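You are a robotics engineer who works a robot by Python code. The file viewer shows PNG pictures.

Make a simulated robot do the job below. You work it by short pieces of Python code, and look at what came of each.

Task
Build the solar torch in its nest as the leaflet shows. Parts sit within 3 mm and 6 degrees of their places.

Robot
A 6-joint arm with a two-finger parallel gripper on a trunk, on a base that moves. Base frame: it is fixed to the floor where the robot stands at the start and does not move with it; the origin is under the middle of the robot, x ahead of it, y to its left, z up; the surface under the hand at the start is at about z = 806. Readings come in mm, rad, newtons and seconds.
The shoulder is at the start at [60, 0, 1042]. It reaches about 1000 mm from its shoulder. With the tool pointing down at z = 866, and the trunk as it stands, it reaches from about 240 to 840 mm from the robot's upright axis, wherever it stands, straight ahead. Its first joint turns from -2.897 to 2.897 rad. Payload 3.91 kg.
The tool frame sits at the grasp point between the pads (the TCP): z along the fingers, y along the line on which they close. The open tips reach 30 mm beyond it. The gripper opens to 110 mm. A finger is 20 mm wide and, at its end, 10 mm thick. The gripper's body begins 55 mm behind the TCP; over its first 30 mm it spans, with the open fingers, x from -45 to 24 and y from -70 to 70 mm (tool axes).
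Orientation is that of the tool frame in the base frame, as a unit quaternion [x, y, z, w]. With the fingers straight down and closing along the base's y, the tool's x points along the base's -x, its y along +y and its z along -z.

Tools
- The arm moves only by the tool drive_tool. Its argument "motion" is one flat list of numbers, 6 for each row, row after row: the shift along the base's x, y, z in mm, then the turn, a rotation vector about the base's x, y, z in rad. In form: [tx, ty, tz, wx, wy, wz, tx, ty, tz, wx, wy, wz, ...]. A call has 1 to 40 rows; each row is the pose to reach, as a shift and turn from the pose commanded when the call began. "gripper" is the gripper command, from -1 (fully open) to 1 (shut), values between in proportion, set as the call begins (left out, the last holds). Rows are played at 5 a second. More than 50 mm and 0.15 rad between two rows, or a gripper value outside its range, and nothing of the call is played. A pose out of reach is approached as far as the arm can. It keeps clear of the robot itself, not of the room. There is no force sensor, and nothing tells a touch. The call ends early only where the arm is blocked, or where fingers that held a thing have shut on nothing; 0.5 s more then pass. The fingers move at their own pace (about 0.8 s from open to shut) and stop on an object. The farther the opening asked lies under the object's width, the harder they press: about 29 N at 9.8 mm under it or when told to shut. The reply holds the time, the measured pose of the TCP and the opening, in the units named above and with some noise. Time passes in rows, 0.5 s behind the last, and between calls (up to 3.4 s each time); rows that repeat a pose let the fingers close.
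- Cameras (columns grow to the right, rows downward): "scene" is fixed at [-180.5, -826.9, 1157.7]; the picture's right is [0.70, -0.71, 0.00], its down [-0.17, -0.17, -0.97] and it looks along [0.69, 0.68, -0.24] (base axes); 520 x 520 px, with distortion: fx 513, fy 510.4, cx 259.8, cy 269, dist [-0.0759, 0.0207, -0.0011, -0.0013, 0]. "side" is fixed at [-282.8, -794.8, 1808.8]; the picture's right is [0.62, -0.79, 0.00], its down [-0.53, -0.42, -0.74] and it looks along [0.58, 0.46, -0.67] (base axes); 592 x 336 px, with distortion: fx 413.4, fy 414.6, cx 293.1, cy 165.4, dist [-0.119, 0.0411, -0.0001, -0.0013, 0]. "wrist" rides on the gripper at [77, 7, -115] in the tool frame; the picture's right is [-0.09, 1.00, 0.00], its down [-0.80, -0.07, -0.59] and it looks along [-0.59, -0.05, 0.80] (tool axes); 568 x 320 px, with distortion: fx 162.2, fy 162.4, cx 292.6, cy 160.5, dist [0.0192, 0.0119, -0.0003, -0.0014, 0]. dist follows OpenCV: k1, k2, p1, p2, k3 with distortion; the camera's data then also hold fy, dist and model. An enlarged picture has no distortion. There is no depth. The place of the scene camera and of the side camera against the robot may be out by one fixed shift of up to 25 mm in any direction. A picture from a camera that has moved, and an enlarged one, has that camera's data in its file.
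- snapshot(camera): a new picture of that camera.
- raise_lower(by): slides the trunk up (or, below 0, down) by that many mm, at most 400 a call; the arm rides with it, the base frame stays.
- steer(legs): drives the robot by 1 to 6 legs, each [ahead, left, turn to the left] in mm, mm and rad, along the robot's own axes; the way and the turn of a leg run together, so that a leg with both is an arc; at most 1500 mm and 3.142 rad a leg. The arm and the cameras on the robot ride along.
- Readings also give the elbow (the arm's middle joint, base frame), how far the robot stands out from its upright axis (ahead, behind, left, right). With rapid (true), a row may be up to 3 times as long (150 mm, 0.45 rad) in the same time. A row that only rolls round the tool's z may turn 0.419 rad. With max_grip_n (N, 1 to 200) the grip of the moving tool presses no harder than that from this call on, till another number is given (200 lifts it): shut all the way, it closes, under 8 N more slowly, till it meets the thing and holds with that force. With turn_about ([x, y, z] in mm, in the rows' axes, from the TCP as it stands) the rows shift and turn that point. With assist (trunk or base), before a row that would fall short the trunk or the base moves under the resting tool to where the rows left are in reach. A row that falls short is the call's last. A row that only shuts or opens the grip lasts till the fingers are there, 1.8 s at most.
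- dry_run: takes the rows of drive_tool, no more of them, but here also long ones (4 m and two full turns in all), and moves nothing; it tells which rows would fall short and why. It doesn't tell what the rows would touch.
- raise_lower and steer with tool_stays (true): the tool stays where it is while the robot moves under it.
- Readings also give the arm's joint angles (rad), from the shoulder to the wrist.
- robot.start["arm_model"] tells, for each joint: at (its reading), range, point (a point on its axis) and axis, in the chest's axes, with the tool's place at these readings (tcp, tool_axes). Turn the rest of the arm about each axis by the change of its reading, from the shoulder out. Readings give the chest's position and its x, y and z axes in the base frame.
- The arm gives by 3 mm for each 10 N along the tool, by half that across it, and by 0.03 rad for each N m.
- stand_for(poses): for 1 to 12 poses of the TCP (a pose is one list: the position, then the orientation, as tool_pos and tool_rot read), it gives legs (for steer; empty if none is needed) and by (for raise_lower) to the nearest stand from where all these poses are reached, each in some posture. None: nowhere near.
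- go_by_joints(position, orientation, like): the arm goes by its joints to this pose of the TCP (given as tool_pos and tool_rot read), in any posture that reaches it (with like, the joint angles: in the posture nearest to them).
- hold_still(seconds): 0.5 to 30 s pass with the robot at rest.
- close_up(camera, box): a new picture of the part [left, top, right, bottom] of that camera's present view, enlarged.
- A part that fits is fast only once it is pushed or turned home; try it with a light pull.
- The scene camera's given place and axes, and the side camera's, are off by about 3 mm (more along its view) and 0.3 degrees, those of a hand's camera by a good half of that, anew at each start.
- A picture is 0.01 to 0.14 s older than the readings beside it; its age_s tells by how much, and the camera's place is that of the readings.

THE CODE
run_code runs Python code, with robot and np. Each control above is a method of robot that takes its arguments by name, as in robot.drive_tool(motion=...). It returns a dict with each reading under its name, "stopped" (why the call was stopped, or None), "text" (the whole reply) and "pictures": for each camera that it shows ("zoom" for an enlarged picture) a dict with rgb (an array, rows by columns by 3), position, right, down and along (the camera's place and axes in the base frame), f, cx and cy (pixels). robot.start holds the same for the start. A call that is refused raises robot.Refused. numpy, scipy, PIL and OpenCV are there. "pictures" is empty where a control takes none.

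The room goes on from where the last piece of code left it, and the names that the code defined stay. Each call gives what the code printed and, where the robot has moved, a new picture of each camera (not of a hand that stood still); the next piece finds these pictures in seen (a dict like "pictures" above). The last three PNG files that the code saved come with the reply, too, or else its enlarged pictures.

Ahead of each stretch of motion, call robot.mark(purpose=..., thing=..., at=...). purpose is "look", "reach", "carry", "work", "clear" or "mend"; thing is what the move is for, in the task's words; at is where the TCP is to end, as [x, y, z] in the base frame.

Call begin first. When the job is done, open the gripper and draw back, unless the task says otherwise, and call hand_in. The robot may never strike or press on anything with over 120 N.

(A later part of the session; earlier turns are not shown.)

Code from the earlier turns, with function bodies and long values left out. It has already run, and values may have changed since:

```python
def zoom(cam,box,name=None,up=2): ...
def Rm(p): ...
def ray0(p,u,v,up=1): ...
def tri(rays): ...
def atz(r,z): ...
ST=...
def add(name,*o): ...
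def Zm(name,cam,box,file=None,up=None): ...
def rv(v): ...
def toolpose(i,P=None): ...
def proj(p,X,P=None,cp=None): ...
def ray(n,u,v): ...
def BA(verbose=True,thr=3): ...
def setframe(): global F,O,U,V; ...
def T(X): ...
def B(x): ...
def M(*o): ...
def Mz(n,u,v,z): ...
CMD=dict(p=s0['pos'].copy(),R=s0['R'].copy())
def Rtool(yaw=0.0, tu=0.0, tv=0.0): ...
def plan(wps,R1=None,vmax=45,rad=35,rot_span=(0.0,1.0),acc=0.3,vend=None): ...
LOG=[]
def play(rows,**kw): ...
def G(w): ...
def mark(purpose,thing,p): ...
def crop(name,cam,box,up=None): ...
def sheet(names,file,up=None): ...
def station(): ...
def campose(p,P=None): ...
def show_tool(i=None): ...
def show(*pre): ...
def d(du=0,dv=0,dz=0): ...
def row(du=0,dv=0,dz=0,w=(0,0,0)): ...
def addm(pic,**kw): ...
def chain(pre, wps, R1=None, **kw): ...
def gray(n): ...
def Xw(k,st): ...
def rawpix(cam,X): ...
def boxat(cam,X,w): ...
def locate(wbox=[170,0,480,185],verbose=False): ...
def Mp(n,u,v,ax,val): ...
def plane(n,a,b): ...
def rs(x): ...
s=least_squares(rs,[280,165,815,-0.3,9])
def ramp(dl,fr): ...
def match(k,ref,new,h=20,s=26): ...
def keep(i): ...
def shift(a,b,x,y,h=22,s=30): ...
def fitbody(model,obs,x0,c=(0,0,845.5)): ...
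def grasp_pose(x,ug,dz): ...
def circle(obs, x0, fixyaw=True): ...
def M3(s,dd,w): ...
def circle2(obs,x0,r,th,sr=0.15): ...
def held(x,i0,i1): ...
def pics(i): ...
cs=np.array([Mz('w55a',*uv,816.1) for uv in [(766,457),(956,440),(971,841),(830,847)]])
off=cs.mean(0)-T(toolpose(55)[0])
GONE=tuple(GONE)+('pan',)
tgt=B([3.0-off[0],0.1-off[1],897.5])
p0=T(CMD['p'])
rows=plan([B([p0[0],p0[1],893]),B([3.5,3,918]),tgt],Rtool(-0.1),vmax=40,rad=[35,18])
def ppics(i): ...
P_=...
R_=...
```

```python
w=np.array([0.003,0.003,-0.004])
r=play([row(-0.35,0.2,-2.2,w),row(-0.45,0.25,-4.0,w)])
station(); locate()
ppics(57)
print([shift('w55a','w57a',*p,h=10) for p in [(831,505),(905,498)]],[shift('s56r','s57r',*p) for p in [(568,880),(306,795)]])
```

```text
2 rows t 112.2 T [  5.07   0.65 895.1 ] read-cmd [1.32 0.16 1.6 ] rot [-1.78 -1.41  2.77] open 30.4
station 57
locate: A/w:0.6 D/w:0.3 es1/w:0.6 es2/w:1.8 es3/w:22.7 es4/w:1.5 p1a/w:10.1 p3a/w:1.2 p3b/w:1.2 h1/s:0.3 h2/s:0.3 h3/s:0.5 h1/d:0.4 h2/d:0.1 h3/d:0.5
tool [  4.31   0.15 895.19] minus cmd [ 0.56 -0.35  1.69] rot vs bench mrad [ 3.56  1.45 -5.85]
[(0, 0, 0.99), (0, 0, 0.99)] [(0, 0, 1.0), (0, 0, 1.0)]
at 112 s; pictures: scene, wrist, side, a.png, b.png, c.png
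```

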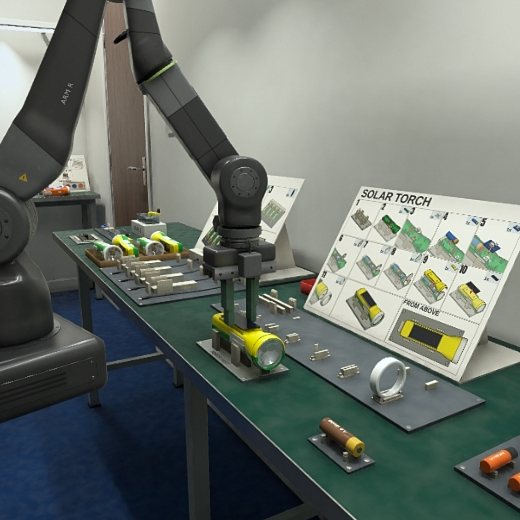

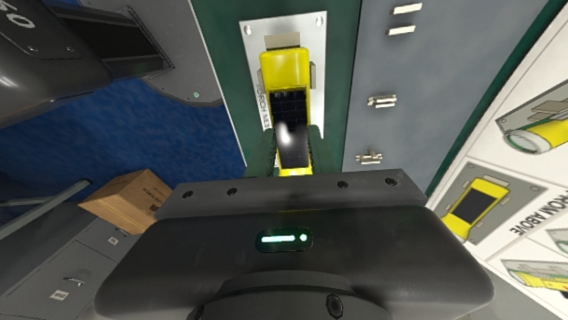

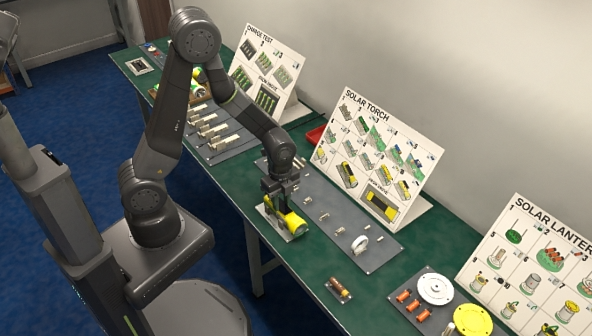

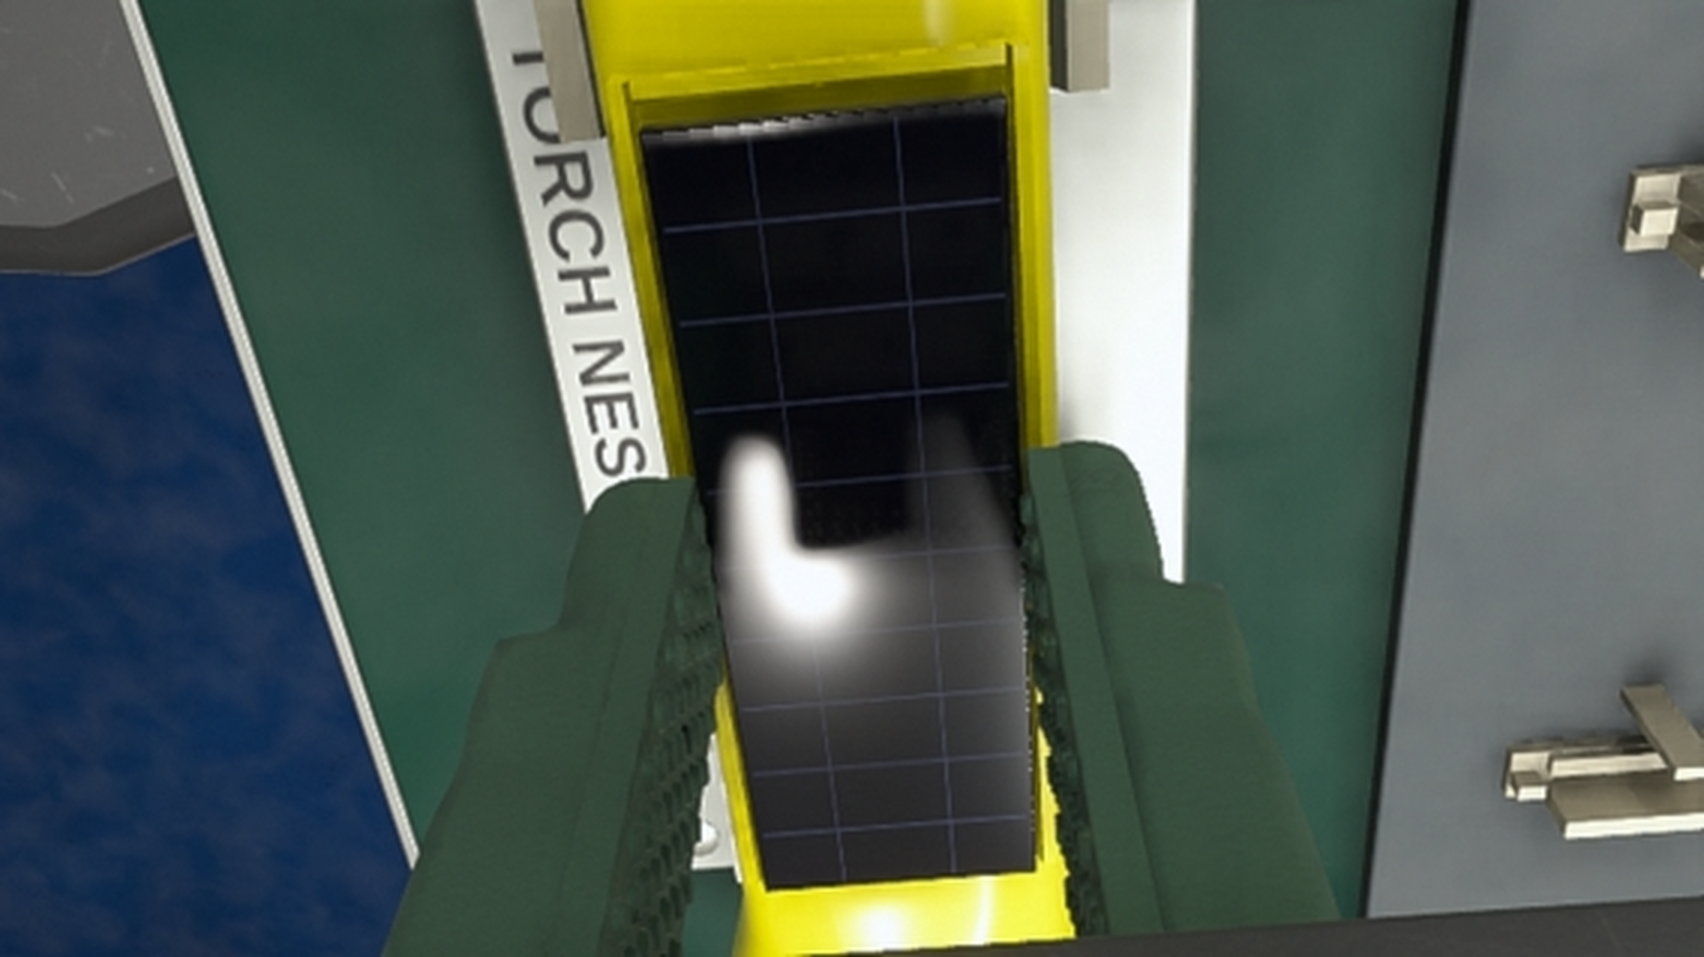

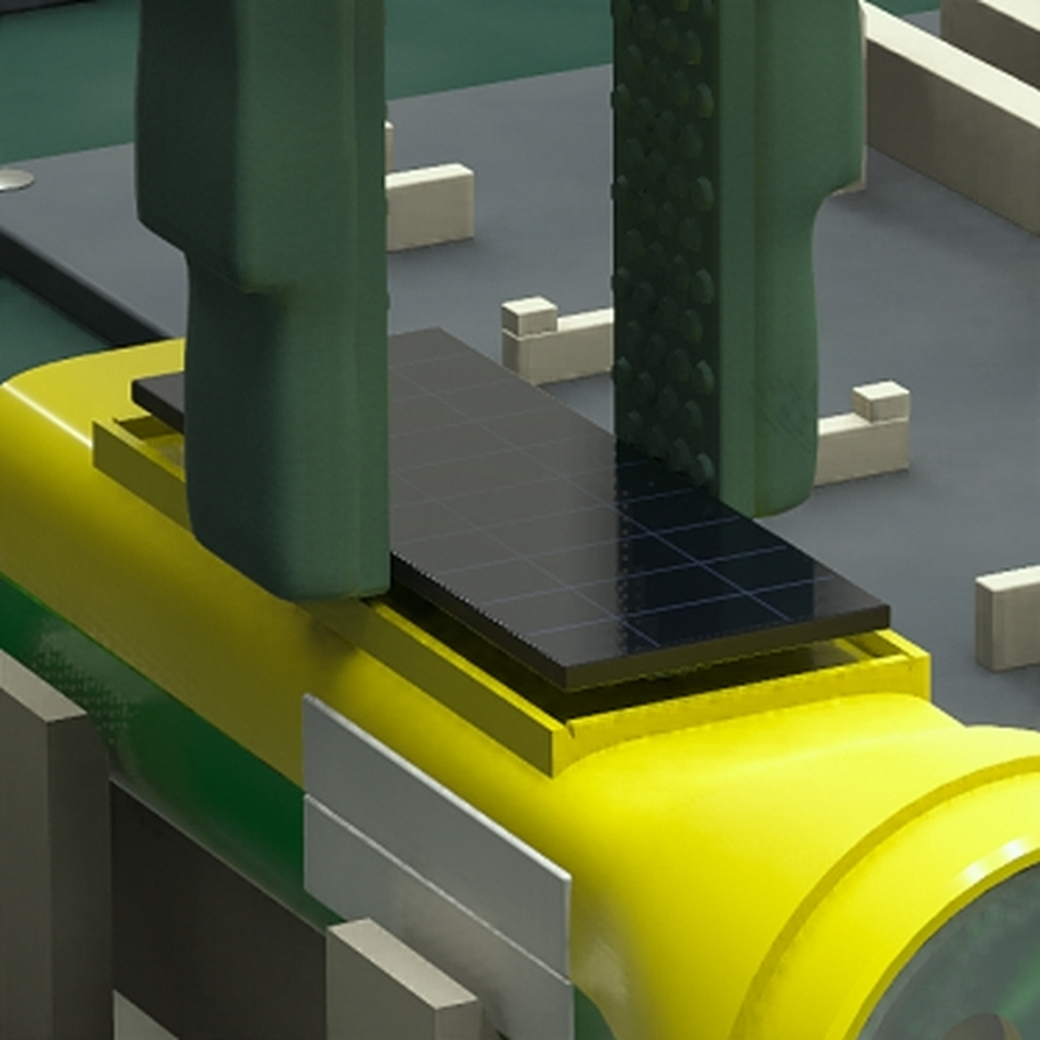

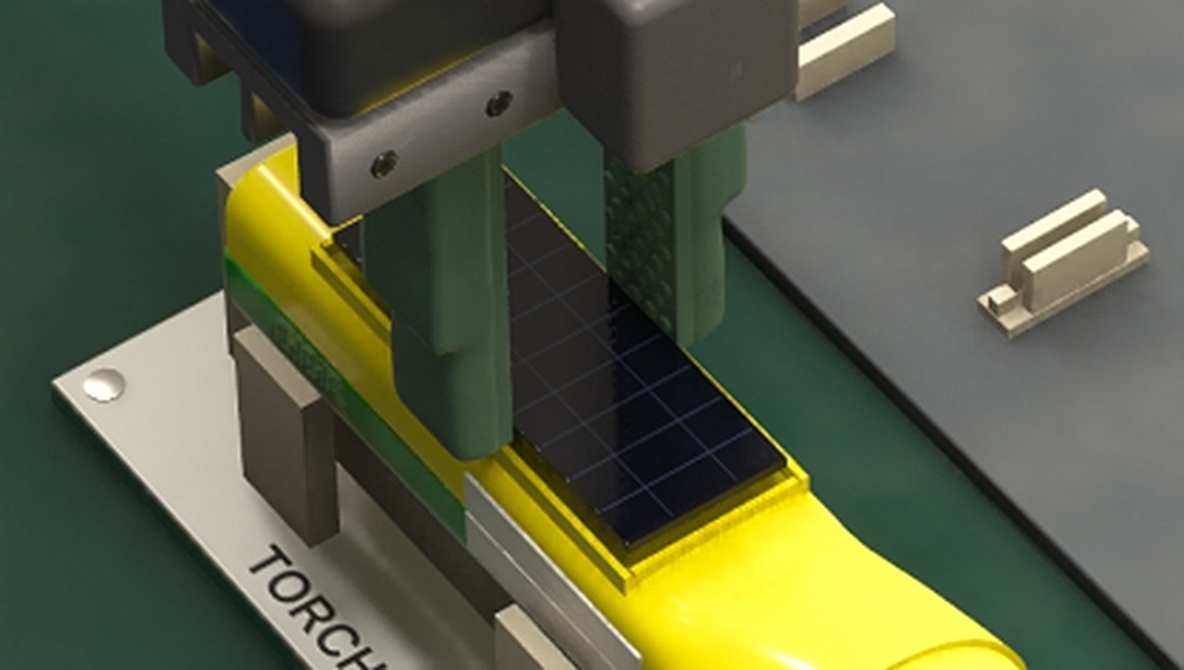

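```python
r=play([row(-0.15,0,-1.3)])
station(); locate()
ppics(58)
print([shift('w55a','w58a',*p,h=10) for p in [(831,505),(905,498)]],[shift('s56r','s58r',*p) for p in [(568,880),(306,795)]])
for k in P_: print(k,held(P_[k][0],56,58))
```

```text
1 rows t 112.6 T [  4.4   1.2 893.5] read-cmd [0.81 0.7  1.3 ] rot [-1.78 -1.41  2.77] open 30.4
station 58
locate: A/w:0.5 D/w:0.3 es1/w:0.5 es2/w:0.3 es3/w:22.7 p1a/w:9.6 p3a/w:8.6 p3b/w:0.4 h1/s:0.3 h2/s:0.3 h3/s:0.2 h1/d:0.3 h2/d:0.3 h3/d:0.1
tool [  3.66   0.7  894.51] minus cmd [0.07 0.21 2.31] rot vs bench mrad [ 2.08  2.45 -4.51]
[(0, 0, 0.99), (0, 0, 0.99)] [(0, 2, 0.99), (0, 2, 0.99)]
tn [-38.83 -14.38 867.2 ]
tf [-38.66  16.17 867.38]
hn [ 43.91 -14.71 867.46]
hf [ 44.03  15.99 867.36]
at 113 s; pictures: scene, wrist, side, a.png, b.png, c.png
```

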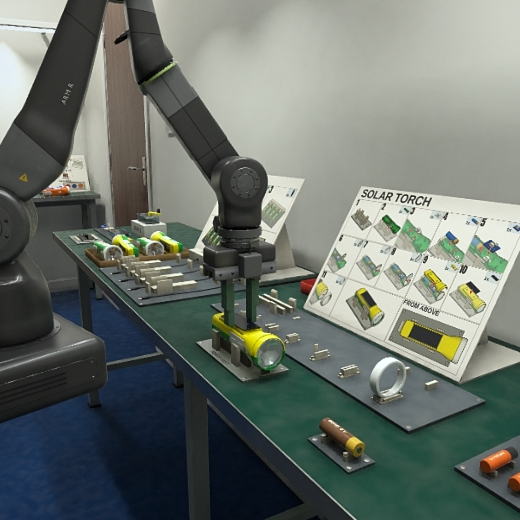

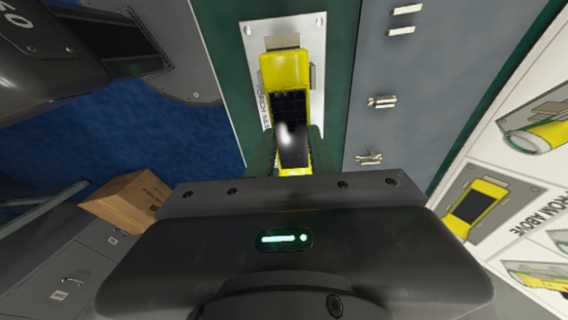

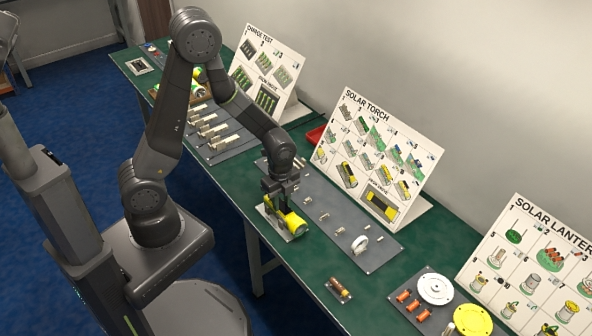

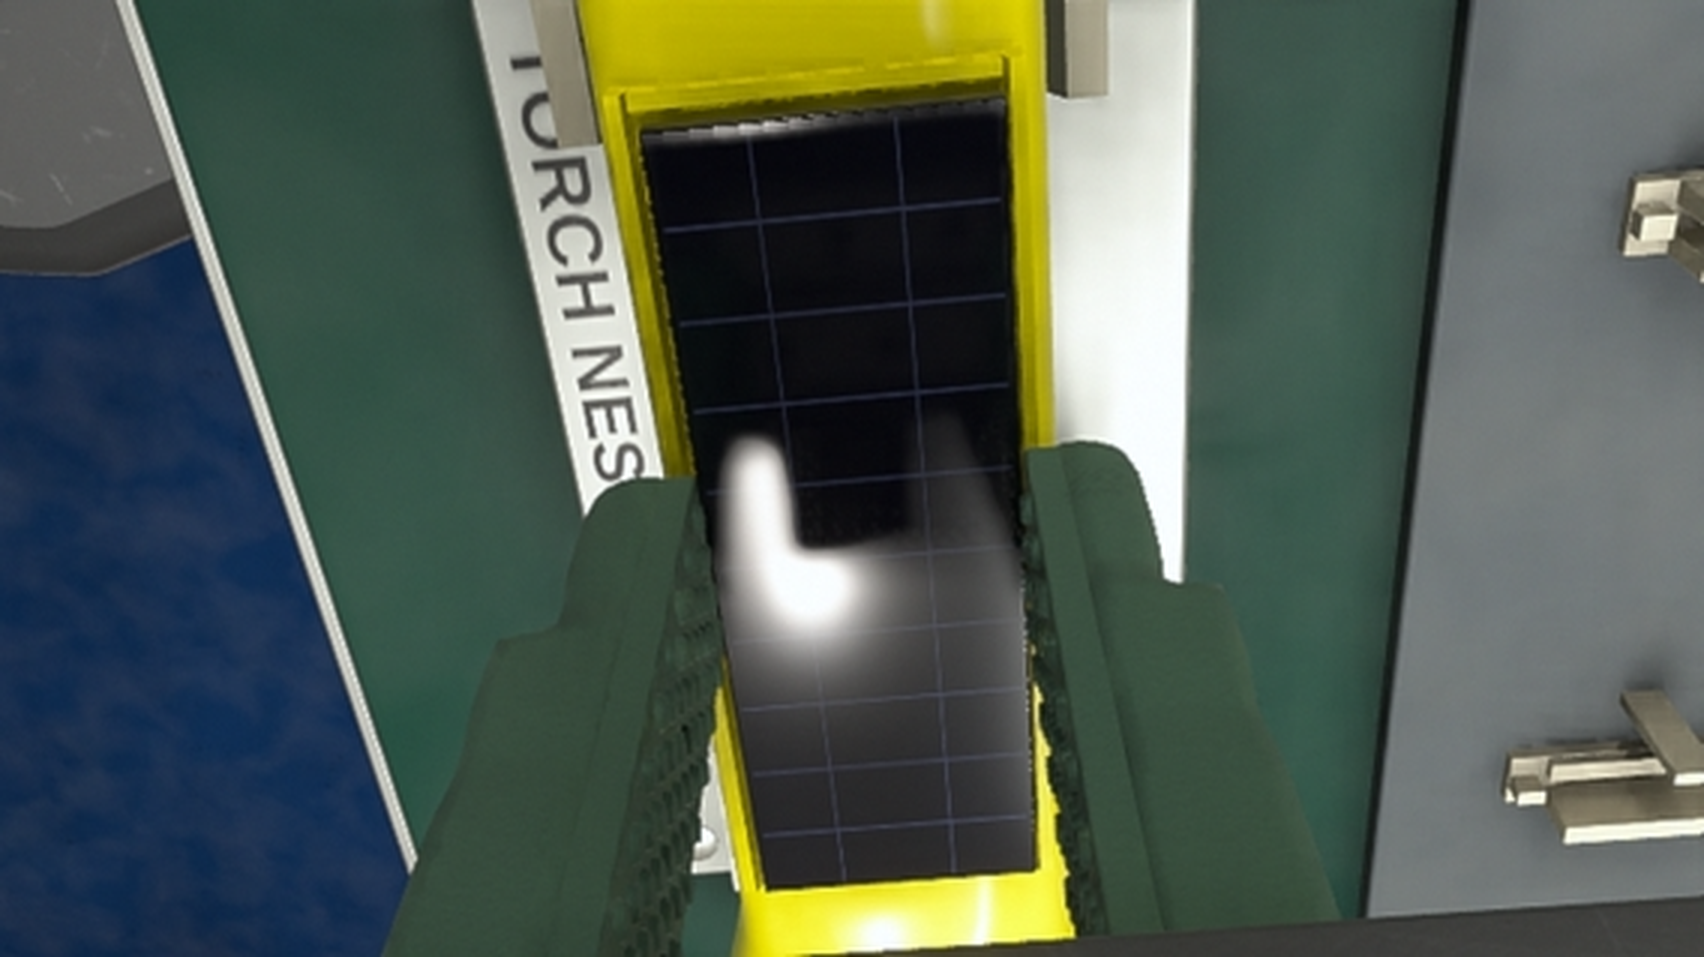

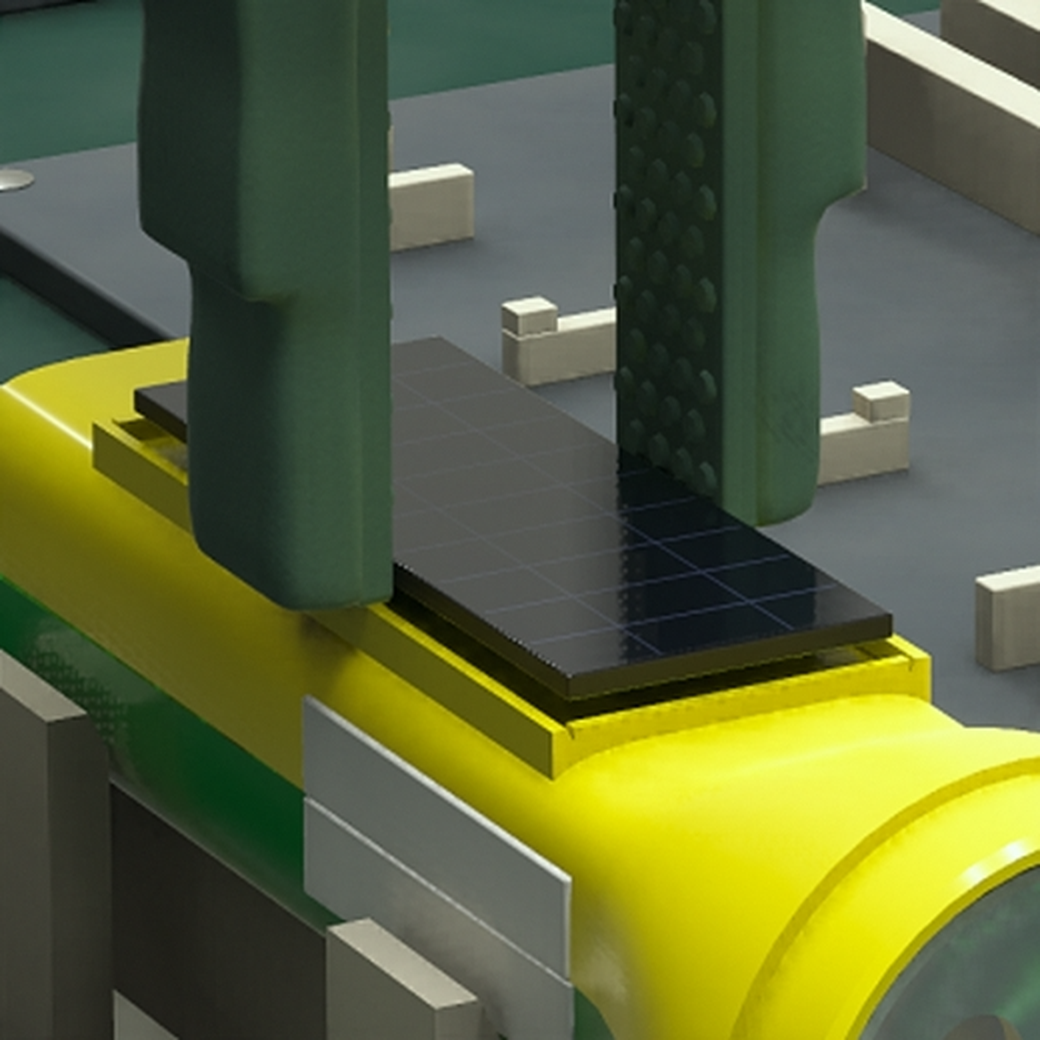

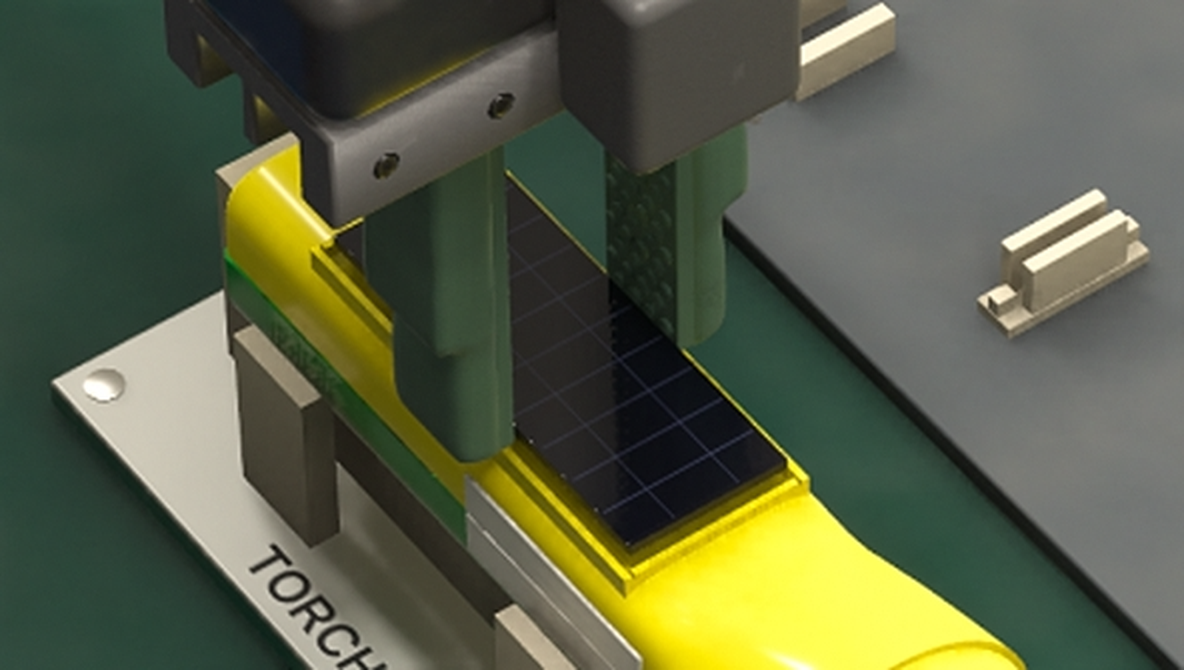

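```python
r=play([row(0.15,-0.3,0.8)])
station(); locate()
pc=np.mean([held(P_[k][0],56,len(ST)-1) for k in P_],axis=0); print('panel centre',pc)
if abs(pc[0]-2.95)<0.8 and abs(pc[1]-0.3)<0.55:
    mark('clear','solar panel',CMD['p'])
    r=play([row()],gripper=G(38))
    station(); locate()
ppics(len(ST)-1)
```

```text
1 rows t 113.1 T [  2.8    0.97 895.4 ] read-cmd [-0.94  0.78  2.4 ] rot [-1.78 -1.41  2.77] open 30.4
station 59
locate: A/w:0.2 D/w:0.6 es1/w:0.2 es2/w:1.3 es4/w:1.4 p1a/w:10.3 p3a/w:1.8 p3b/w:1.1 h1/s:0.6 h2/s:0.4 h3/s:0.5 h1/d:0.7 h2/d:0.8 h3/d:1.0
tool [  4.24   0.98 894.27] minus cmd [0.5  0.79 1.27] rot vs bench mrad [ 0.67  2.53 -4.43]
panel centre [  3.19   1.   867.11]
at 113 s; pictures: scene, wrist, side, a.png, b.png, c.png
```

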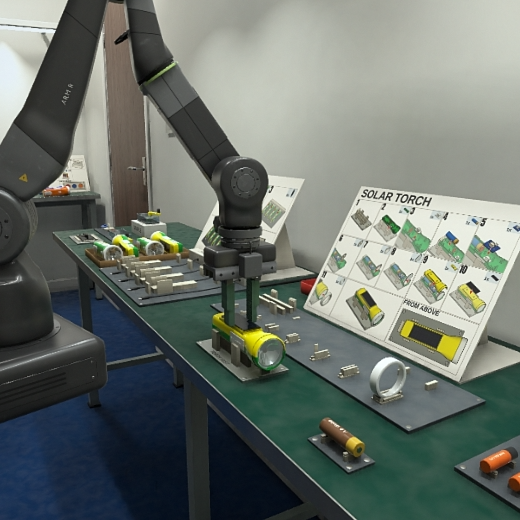

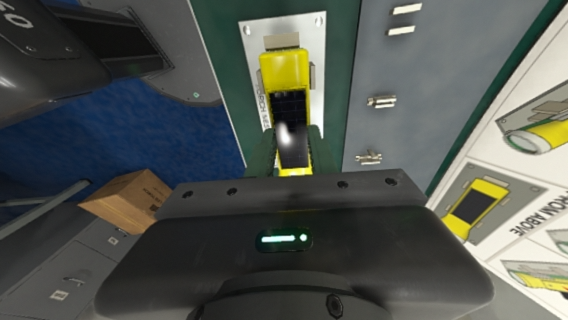

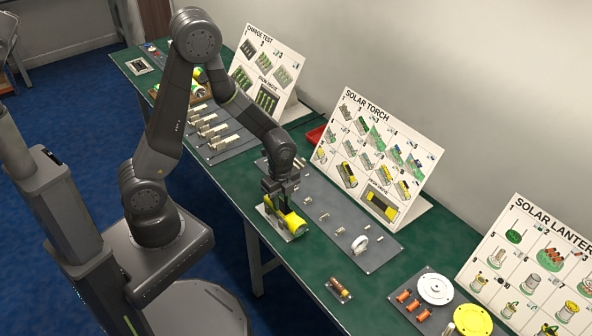

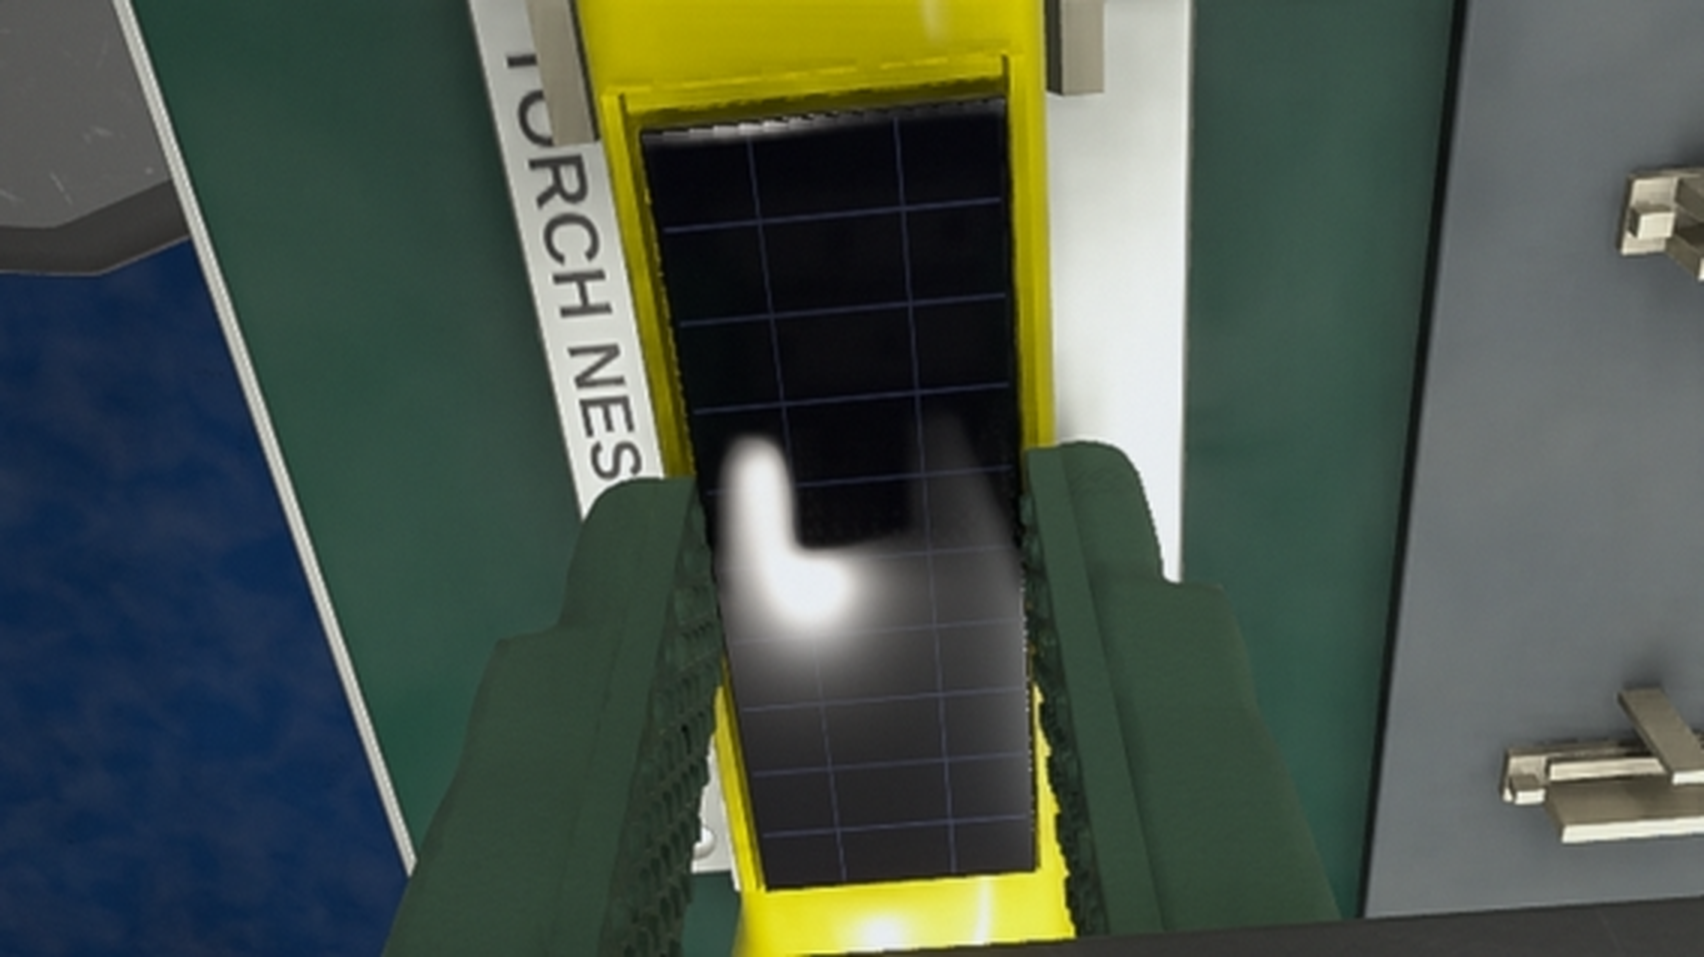

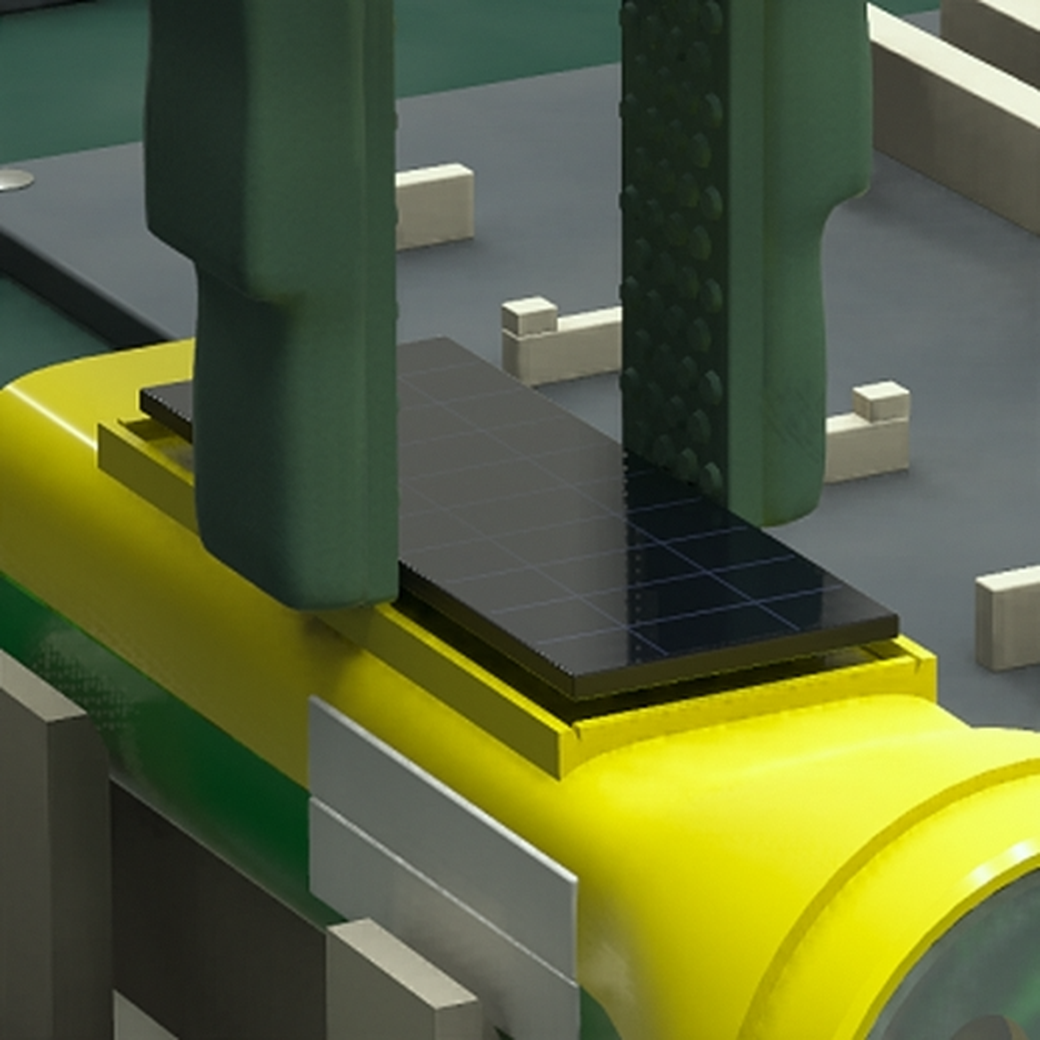

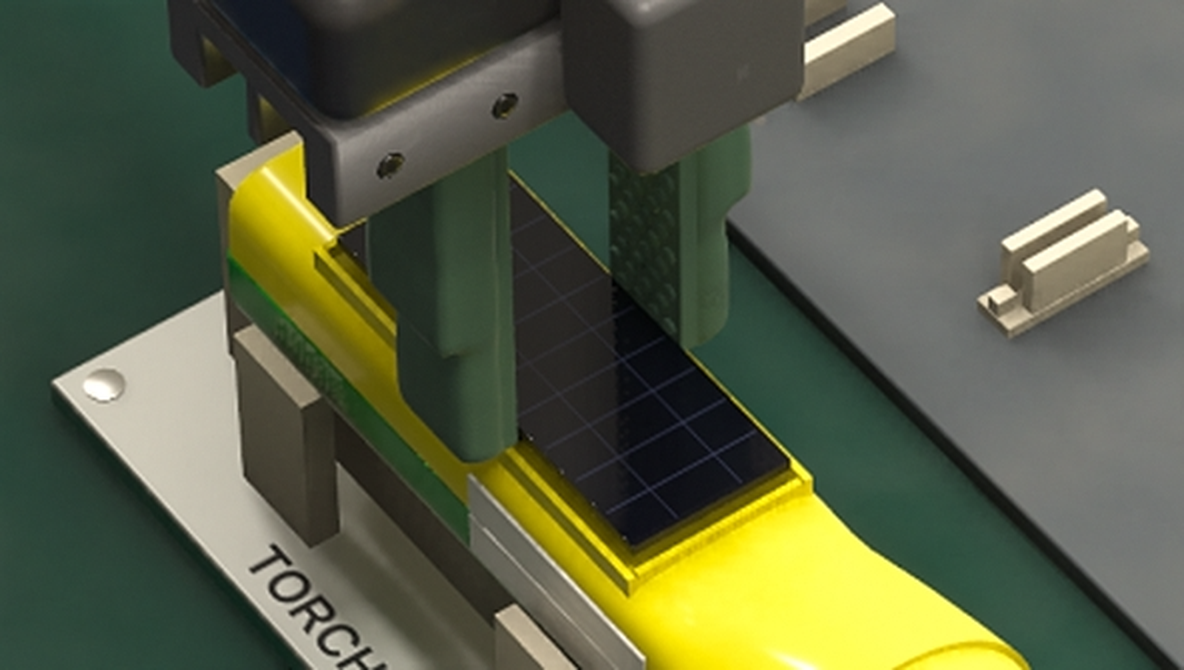

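```python
Zm('w59z','wrist',[262,80,318,112],'a.png',up=3)
print('panel',Mz('w59r',641,128,867.05),Mz('w59r',1004,96,867.1))
print('rim',Mz('w59r',623,113,863.8),Mz('w59r',1010,73,863.8))
print('panel hn',M(('s59r',575,676),('d59r',635,544)),'hf',M(('s59r',898,614),('d59r',792,458)))
print('rim hn',M(('s59r',559,732),('d59r',630,581)),'hf',M(('s59r',937,656),('d59r',813,476)))
```

```text
panel [-38.36 -14.02 867.05] [-38.08  16.4  867.1 ]
rim [-38.95 -15.85 863.8 ] [-39.08  17.16 863.8 ]
panel hn (array([ 44.3 , -14.1 , 867.04]), [0.28, 0.28]) hf (array([ 44.63,  16.39, 866.99]), [0.19, 0.19])
rim hn (array([ 47.83, -17.57, 863.96]), [0.21, 0.21]) hf (array([ 47.35,  18.57, 863.73]), [0.15, 0.15])
at 113 s; pictures: a.png
```

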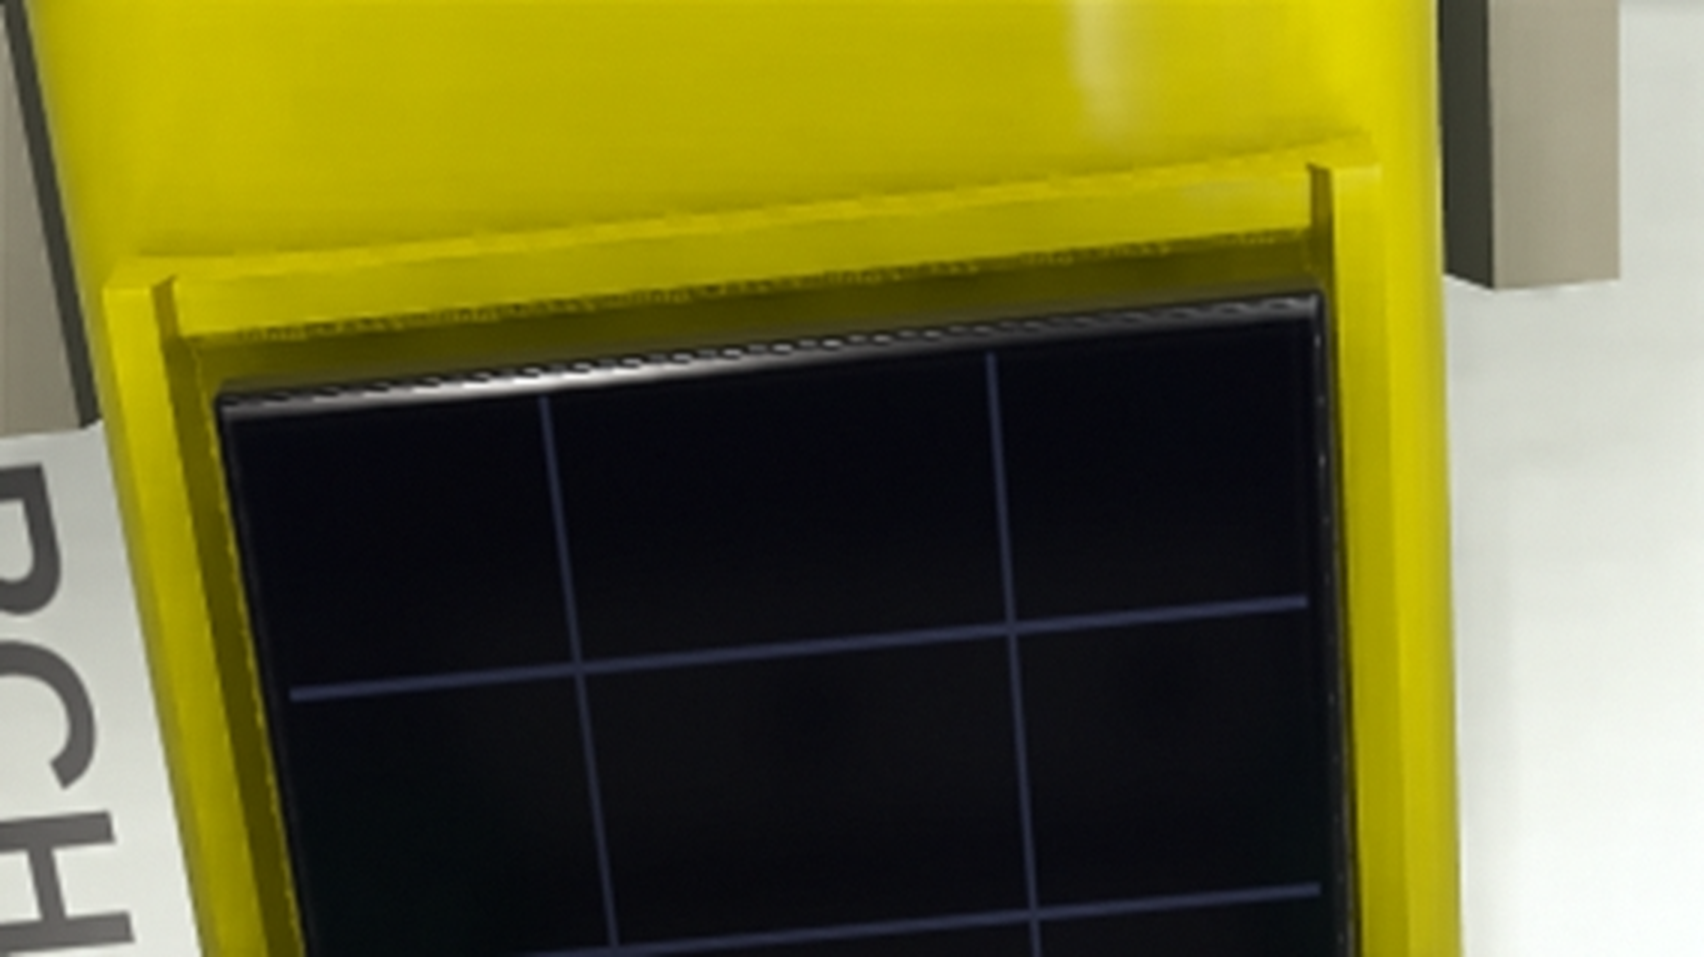

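```python
r=play([row(0.1,-0.1,0.8),row(0.2,-0.5,1.0)])
station(); locate()
i=len(ST)-1
Zm(f's{i}r','scene',[214,298,268,346],None,up=2); sh=[shift('s59r',f's{i}r',*p) for p in [(574,880),(312,795)]]; print(sh)
pc=np.mean([held(P_[k][0],56,i) for k in P_],axis=0); print('panel centre',pc)
if abs(pc[0]-3.45)<0.8 and abs(pc[1]-0.55)<0.75 and abs(sh[0][0])<3:
    mark('clear','solar panel',CMD['p'])
    r=play([row()],gripper=G(38))
    station(); locate()
ppics(len(ST)-1)
```

```text
2 rows t 114.4 T [  3.28  -0.04 894.2 ] read-cmd [-0.66  0.27  0.2 ] rot [-1.78 -1.41  2.77] open 30.4
station 60
locate: A/w:0.4 D/w:0.2 es1/w:0.3 es2/w:1.1 es3/w:22.6 p1a/w:9.0 p3a/w:1.4 p3b/w:0.3 h1/s:0.6 h2/s:0.4 h3/s:0.6 h1/d:0.6 h2/d:0.2 h3/d:1.0
tool [  3.24  -0.21 894.18] minus cmd [-0.7   0.1   0.18] rot vs bench mrad [ 1.24  2.35 -4.8 ]
[(-10, -2, 0.99), (-8, -1, 0.99)]
panel centre [  2.19  -0.17 867.01]
at 114 s; pictures: scene, wrist, side, a.png, b.png, c.png
```

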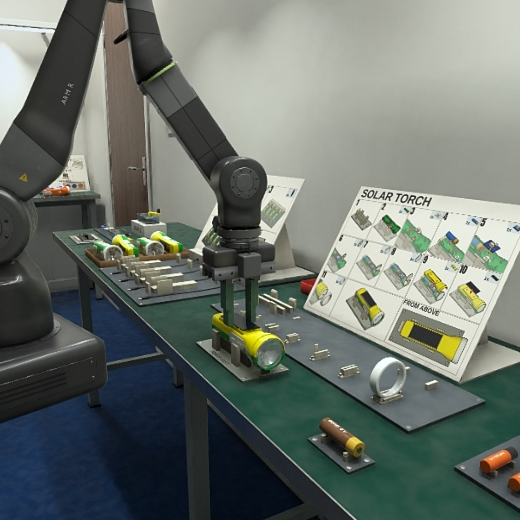

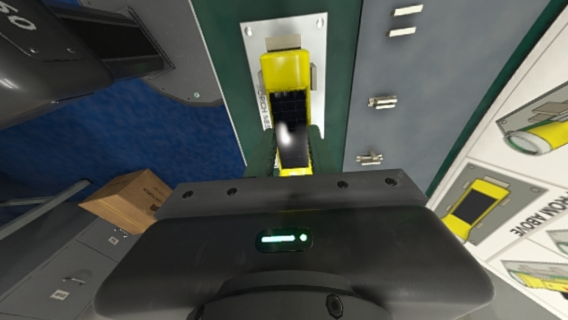

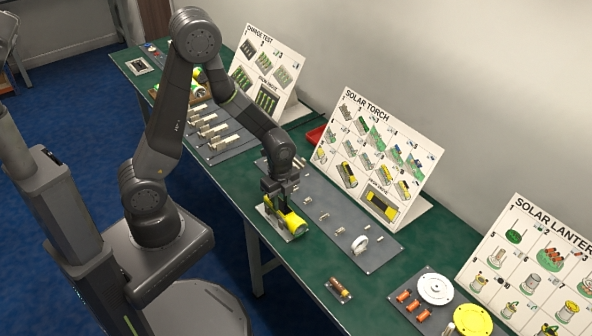

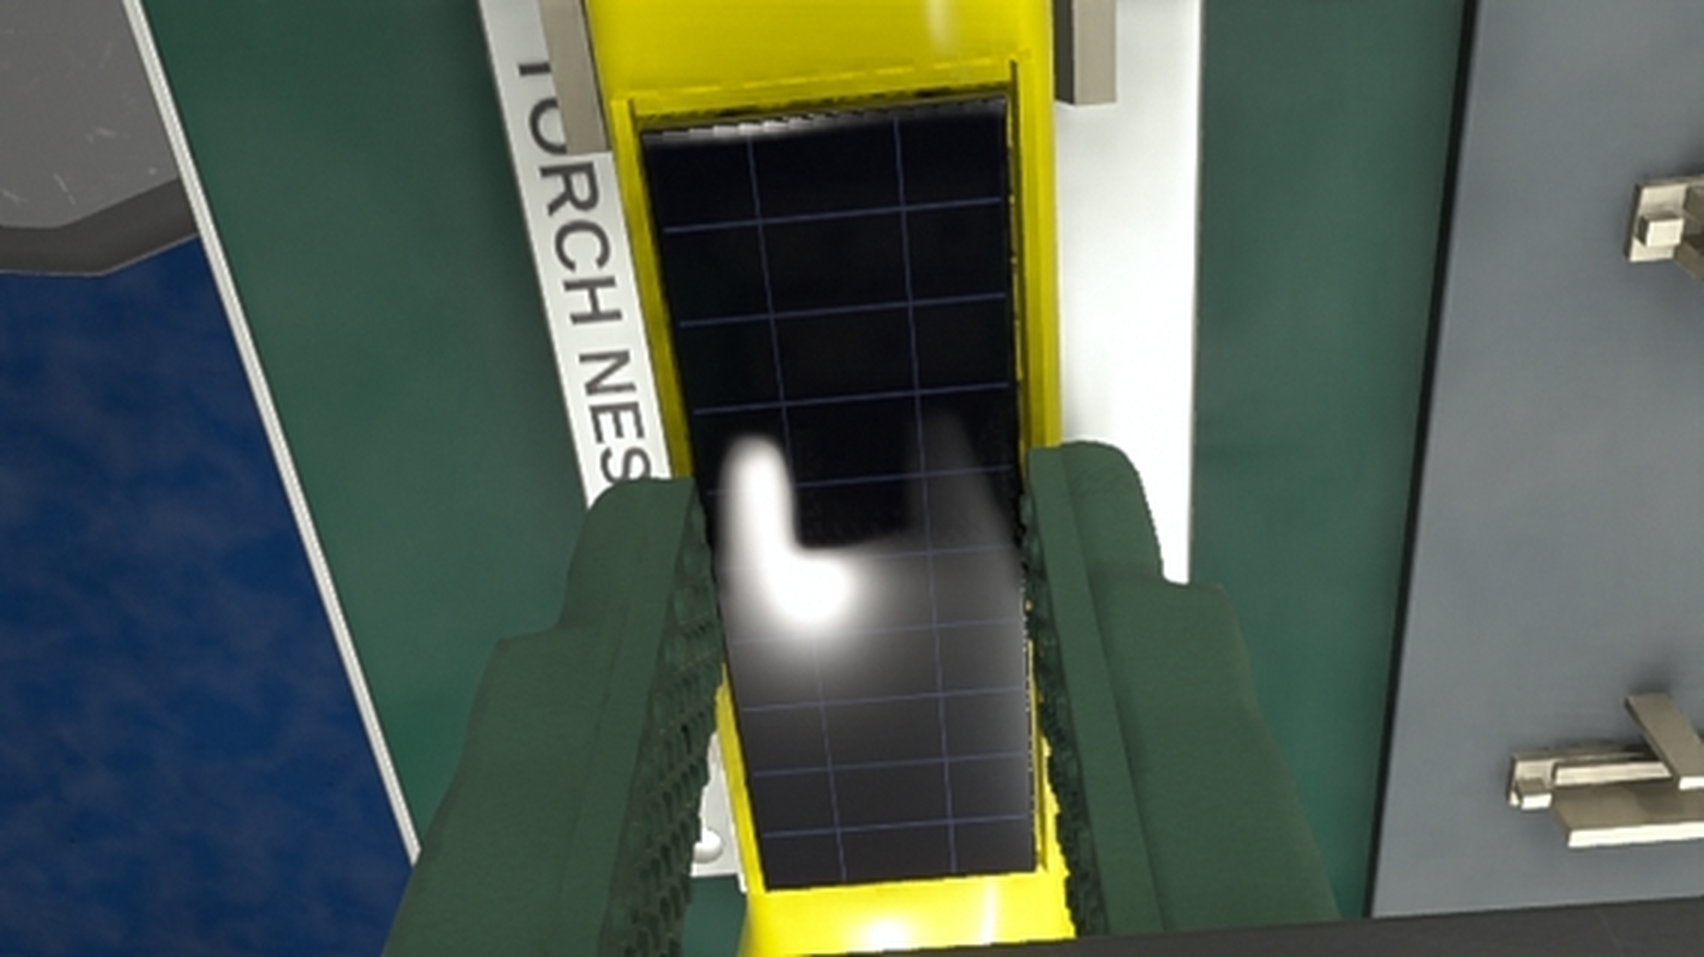

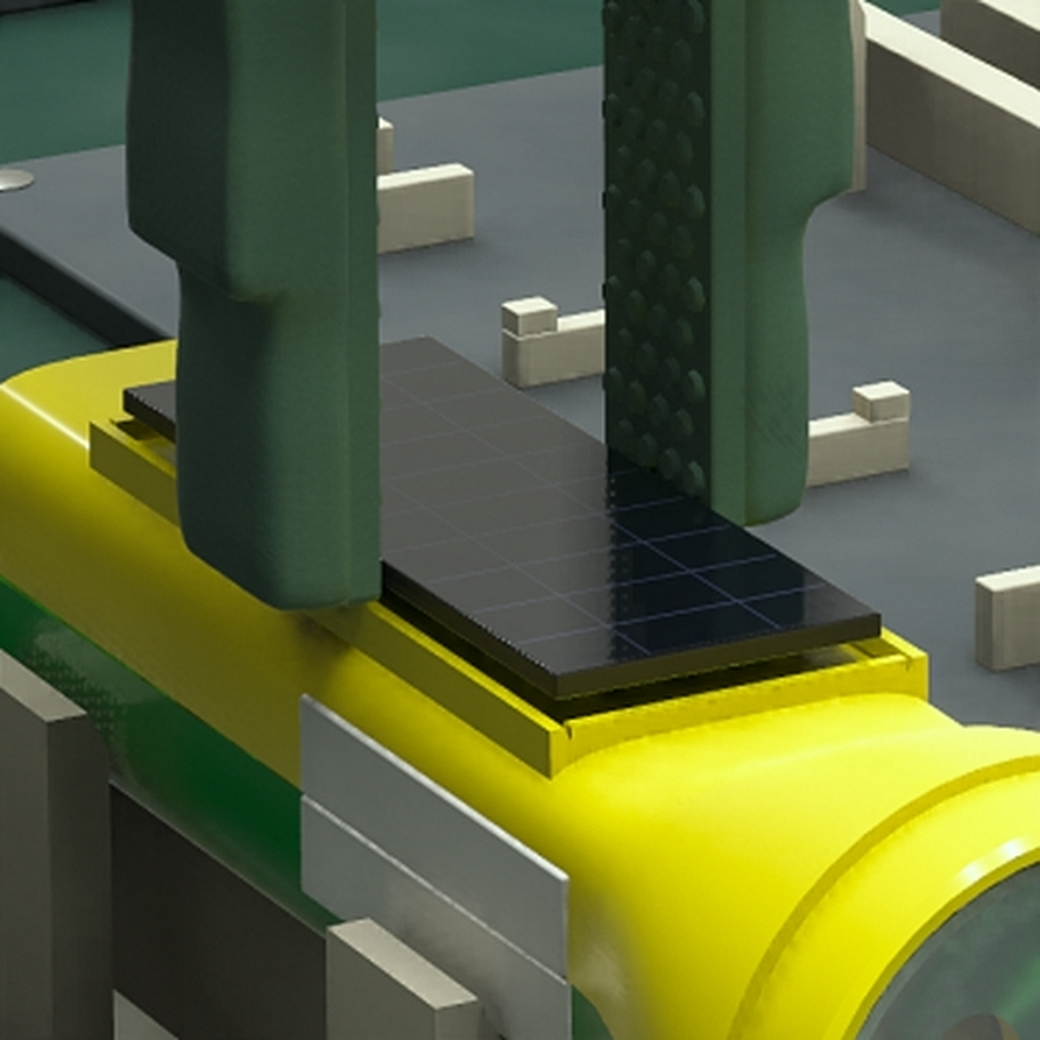

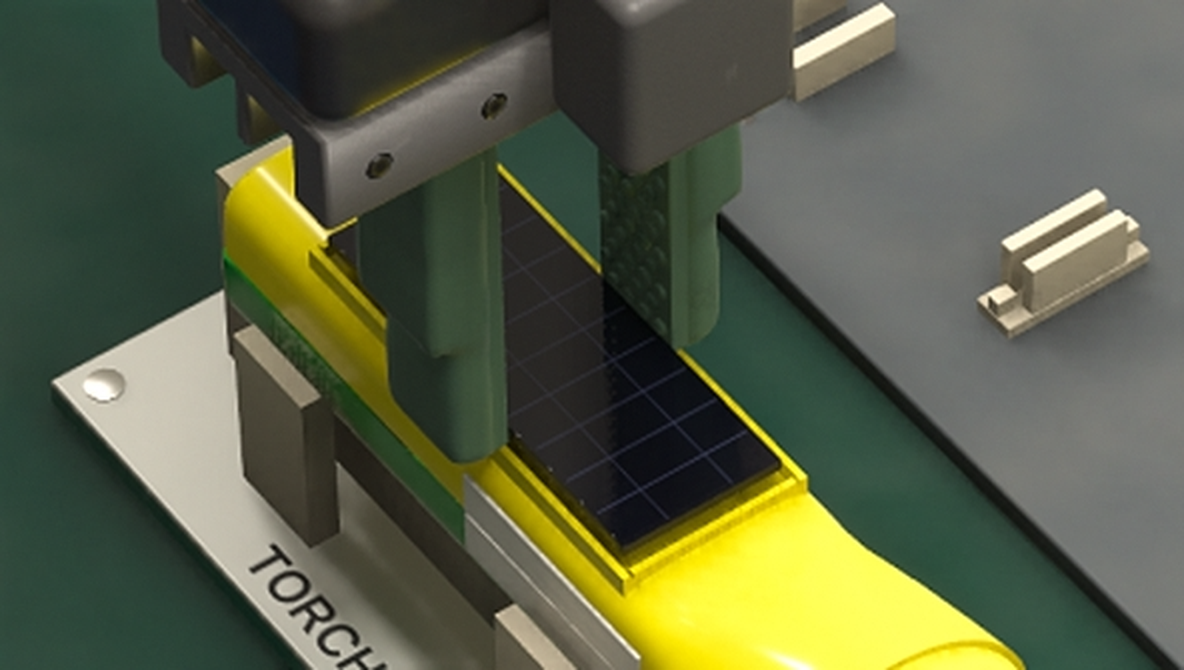

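```python
for i in range(1,len(ST)):
    if 'cmd' in ST[i] and 'cmd' in ST[i-1] and np.linalg.norm(ST[i]['cmd'][0]-ST[i-1]['cmd'][0])<2.5:
        print(i,'cmd',(ST[i]['cmd'][0]-ST[i-1]['cmd'][0])@F,'act',(toolpose(i)[0]-toolpose(i-1)[0])@F)
Zm('w60z','wrist',[262,80,318,112],'a.png',up=3)
Zm('s60z','scene',[214,308,234,328],'b.png',up=2)
```

```text
7 cmd [0.6 0.7 0.9] act [1.28 0.62 2.34]
11 cmd [ 0.   0.7 -2.2] act [-0.32  0.02  0.  ]
18 cmd [ 0.   0.  -1.8] act [0.26 0.59 0.  ]
32 cmd [0. 0. 0.] act [ 0.25 -0.14  0.7 ]
36 cmd [0. 0. 0.] act [-1.22  1.43  0.8 ]
42 cmd [-0.9 -0.  -1. ] act [-0.21 -1.51 -1.4 ]
43 cmd [0. 0. 0.] act [-1.38  0.06 -2.52]
47 cmd [ 0.3 -1.3 -0.8] act [ 0.73 -1.76 -1.44]
55 cmd [ 0.1 -0.3  0.6] act [ 1.19 -0.32  0.99]
58 cmd [-0.15  0.   -1.3 ] act [-0.64  0.56 -0.67]
59 cmd [ 0.15 -0.3   0.8 ] act [ 0.58  0.28 -0.24]
60 cmd [ 0.2 -0.5  1. ] act [-1.   -1.19 -0.09]
at 114 s; pictures: a.png, b.png
```

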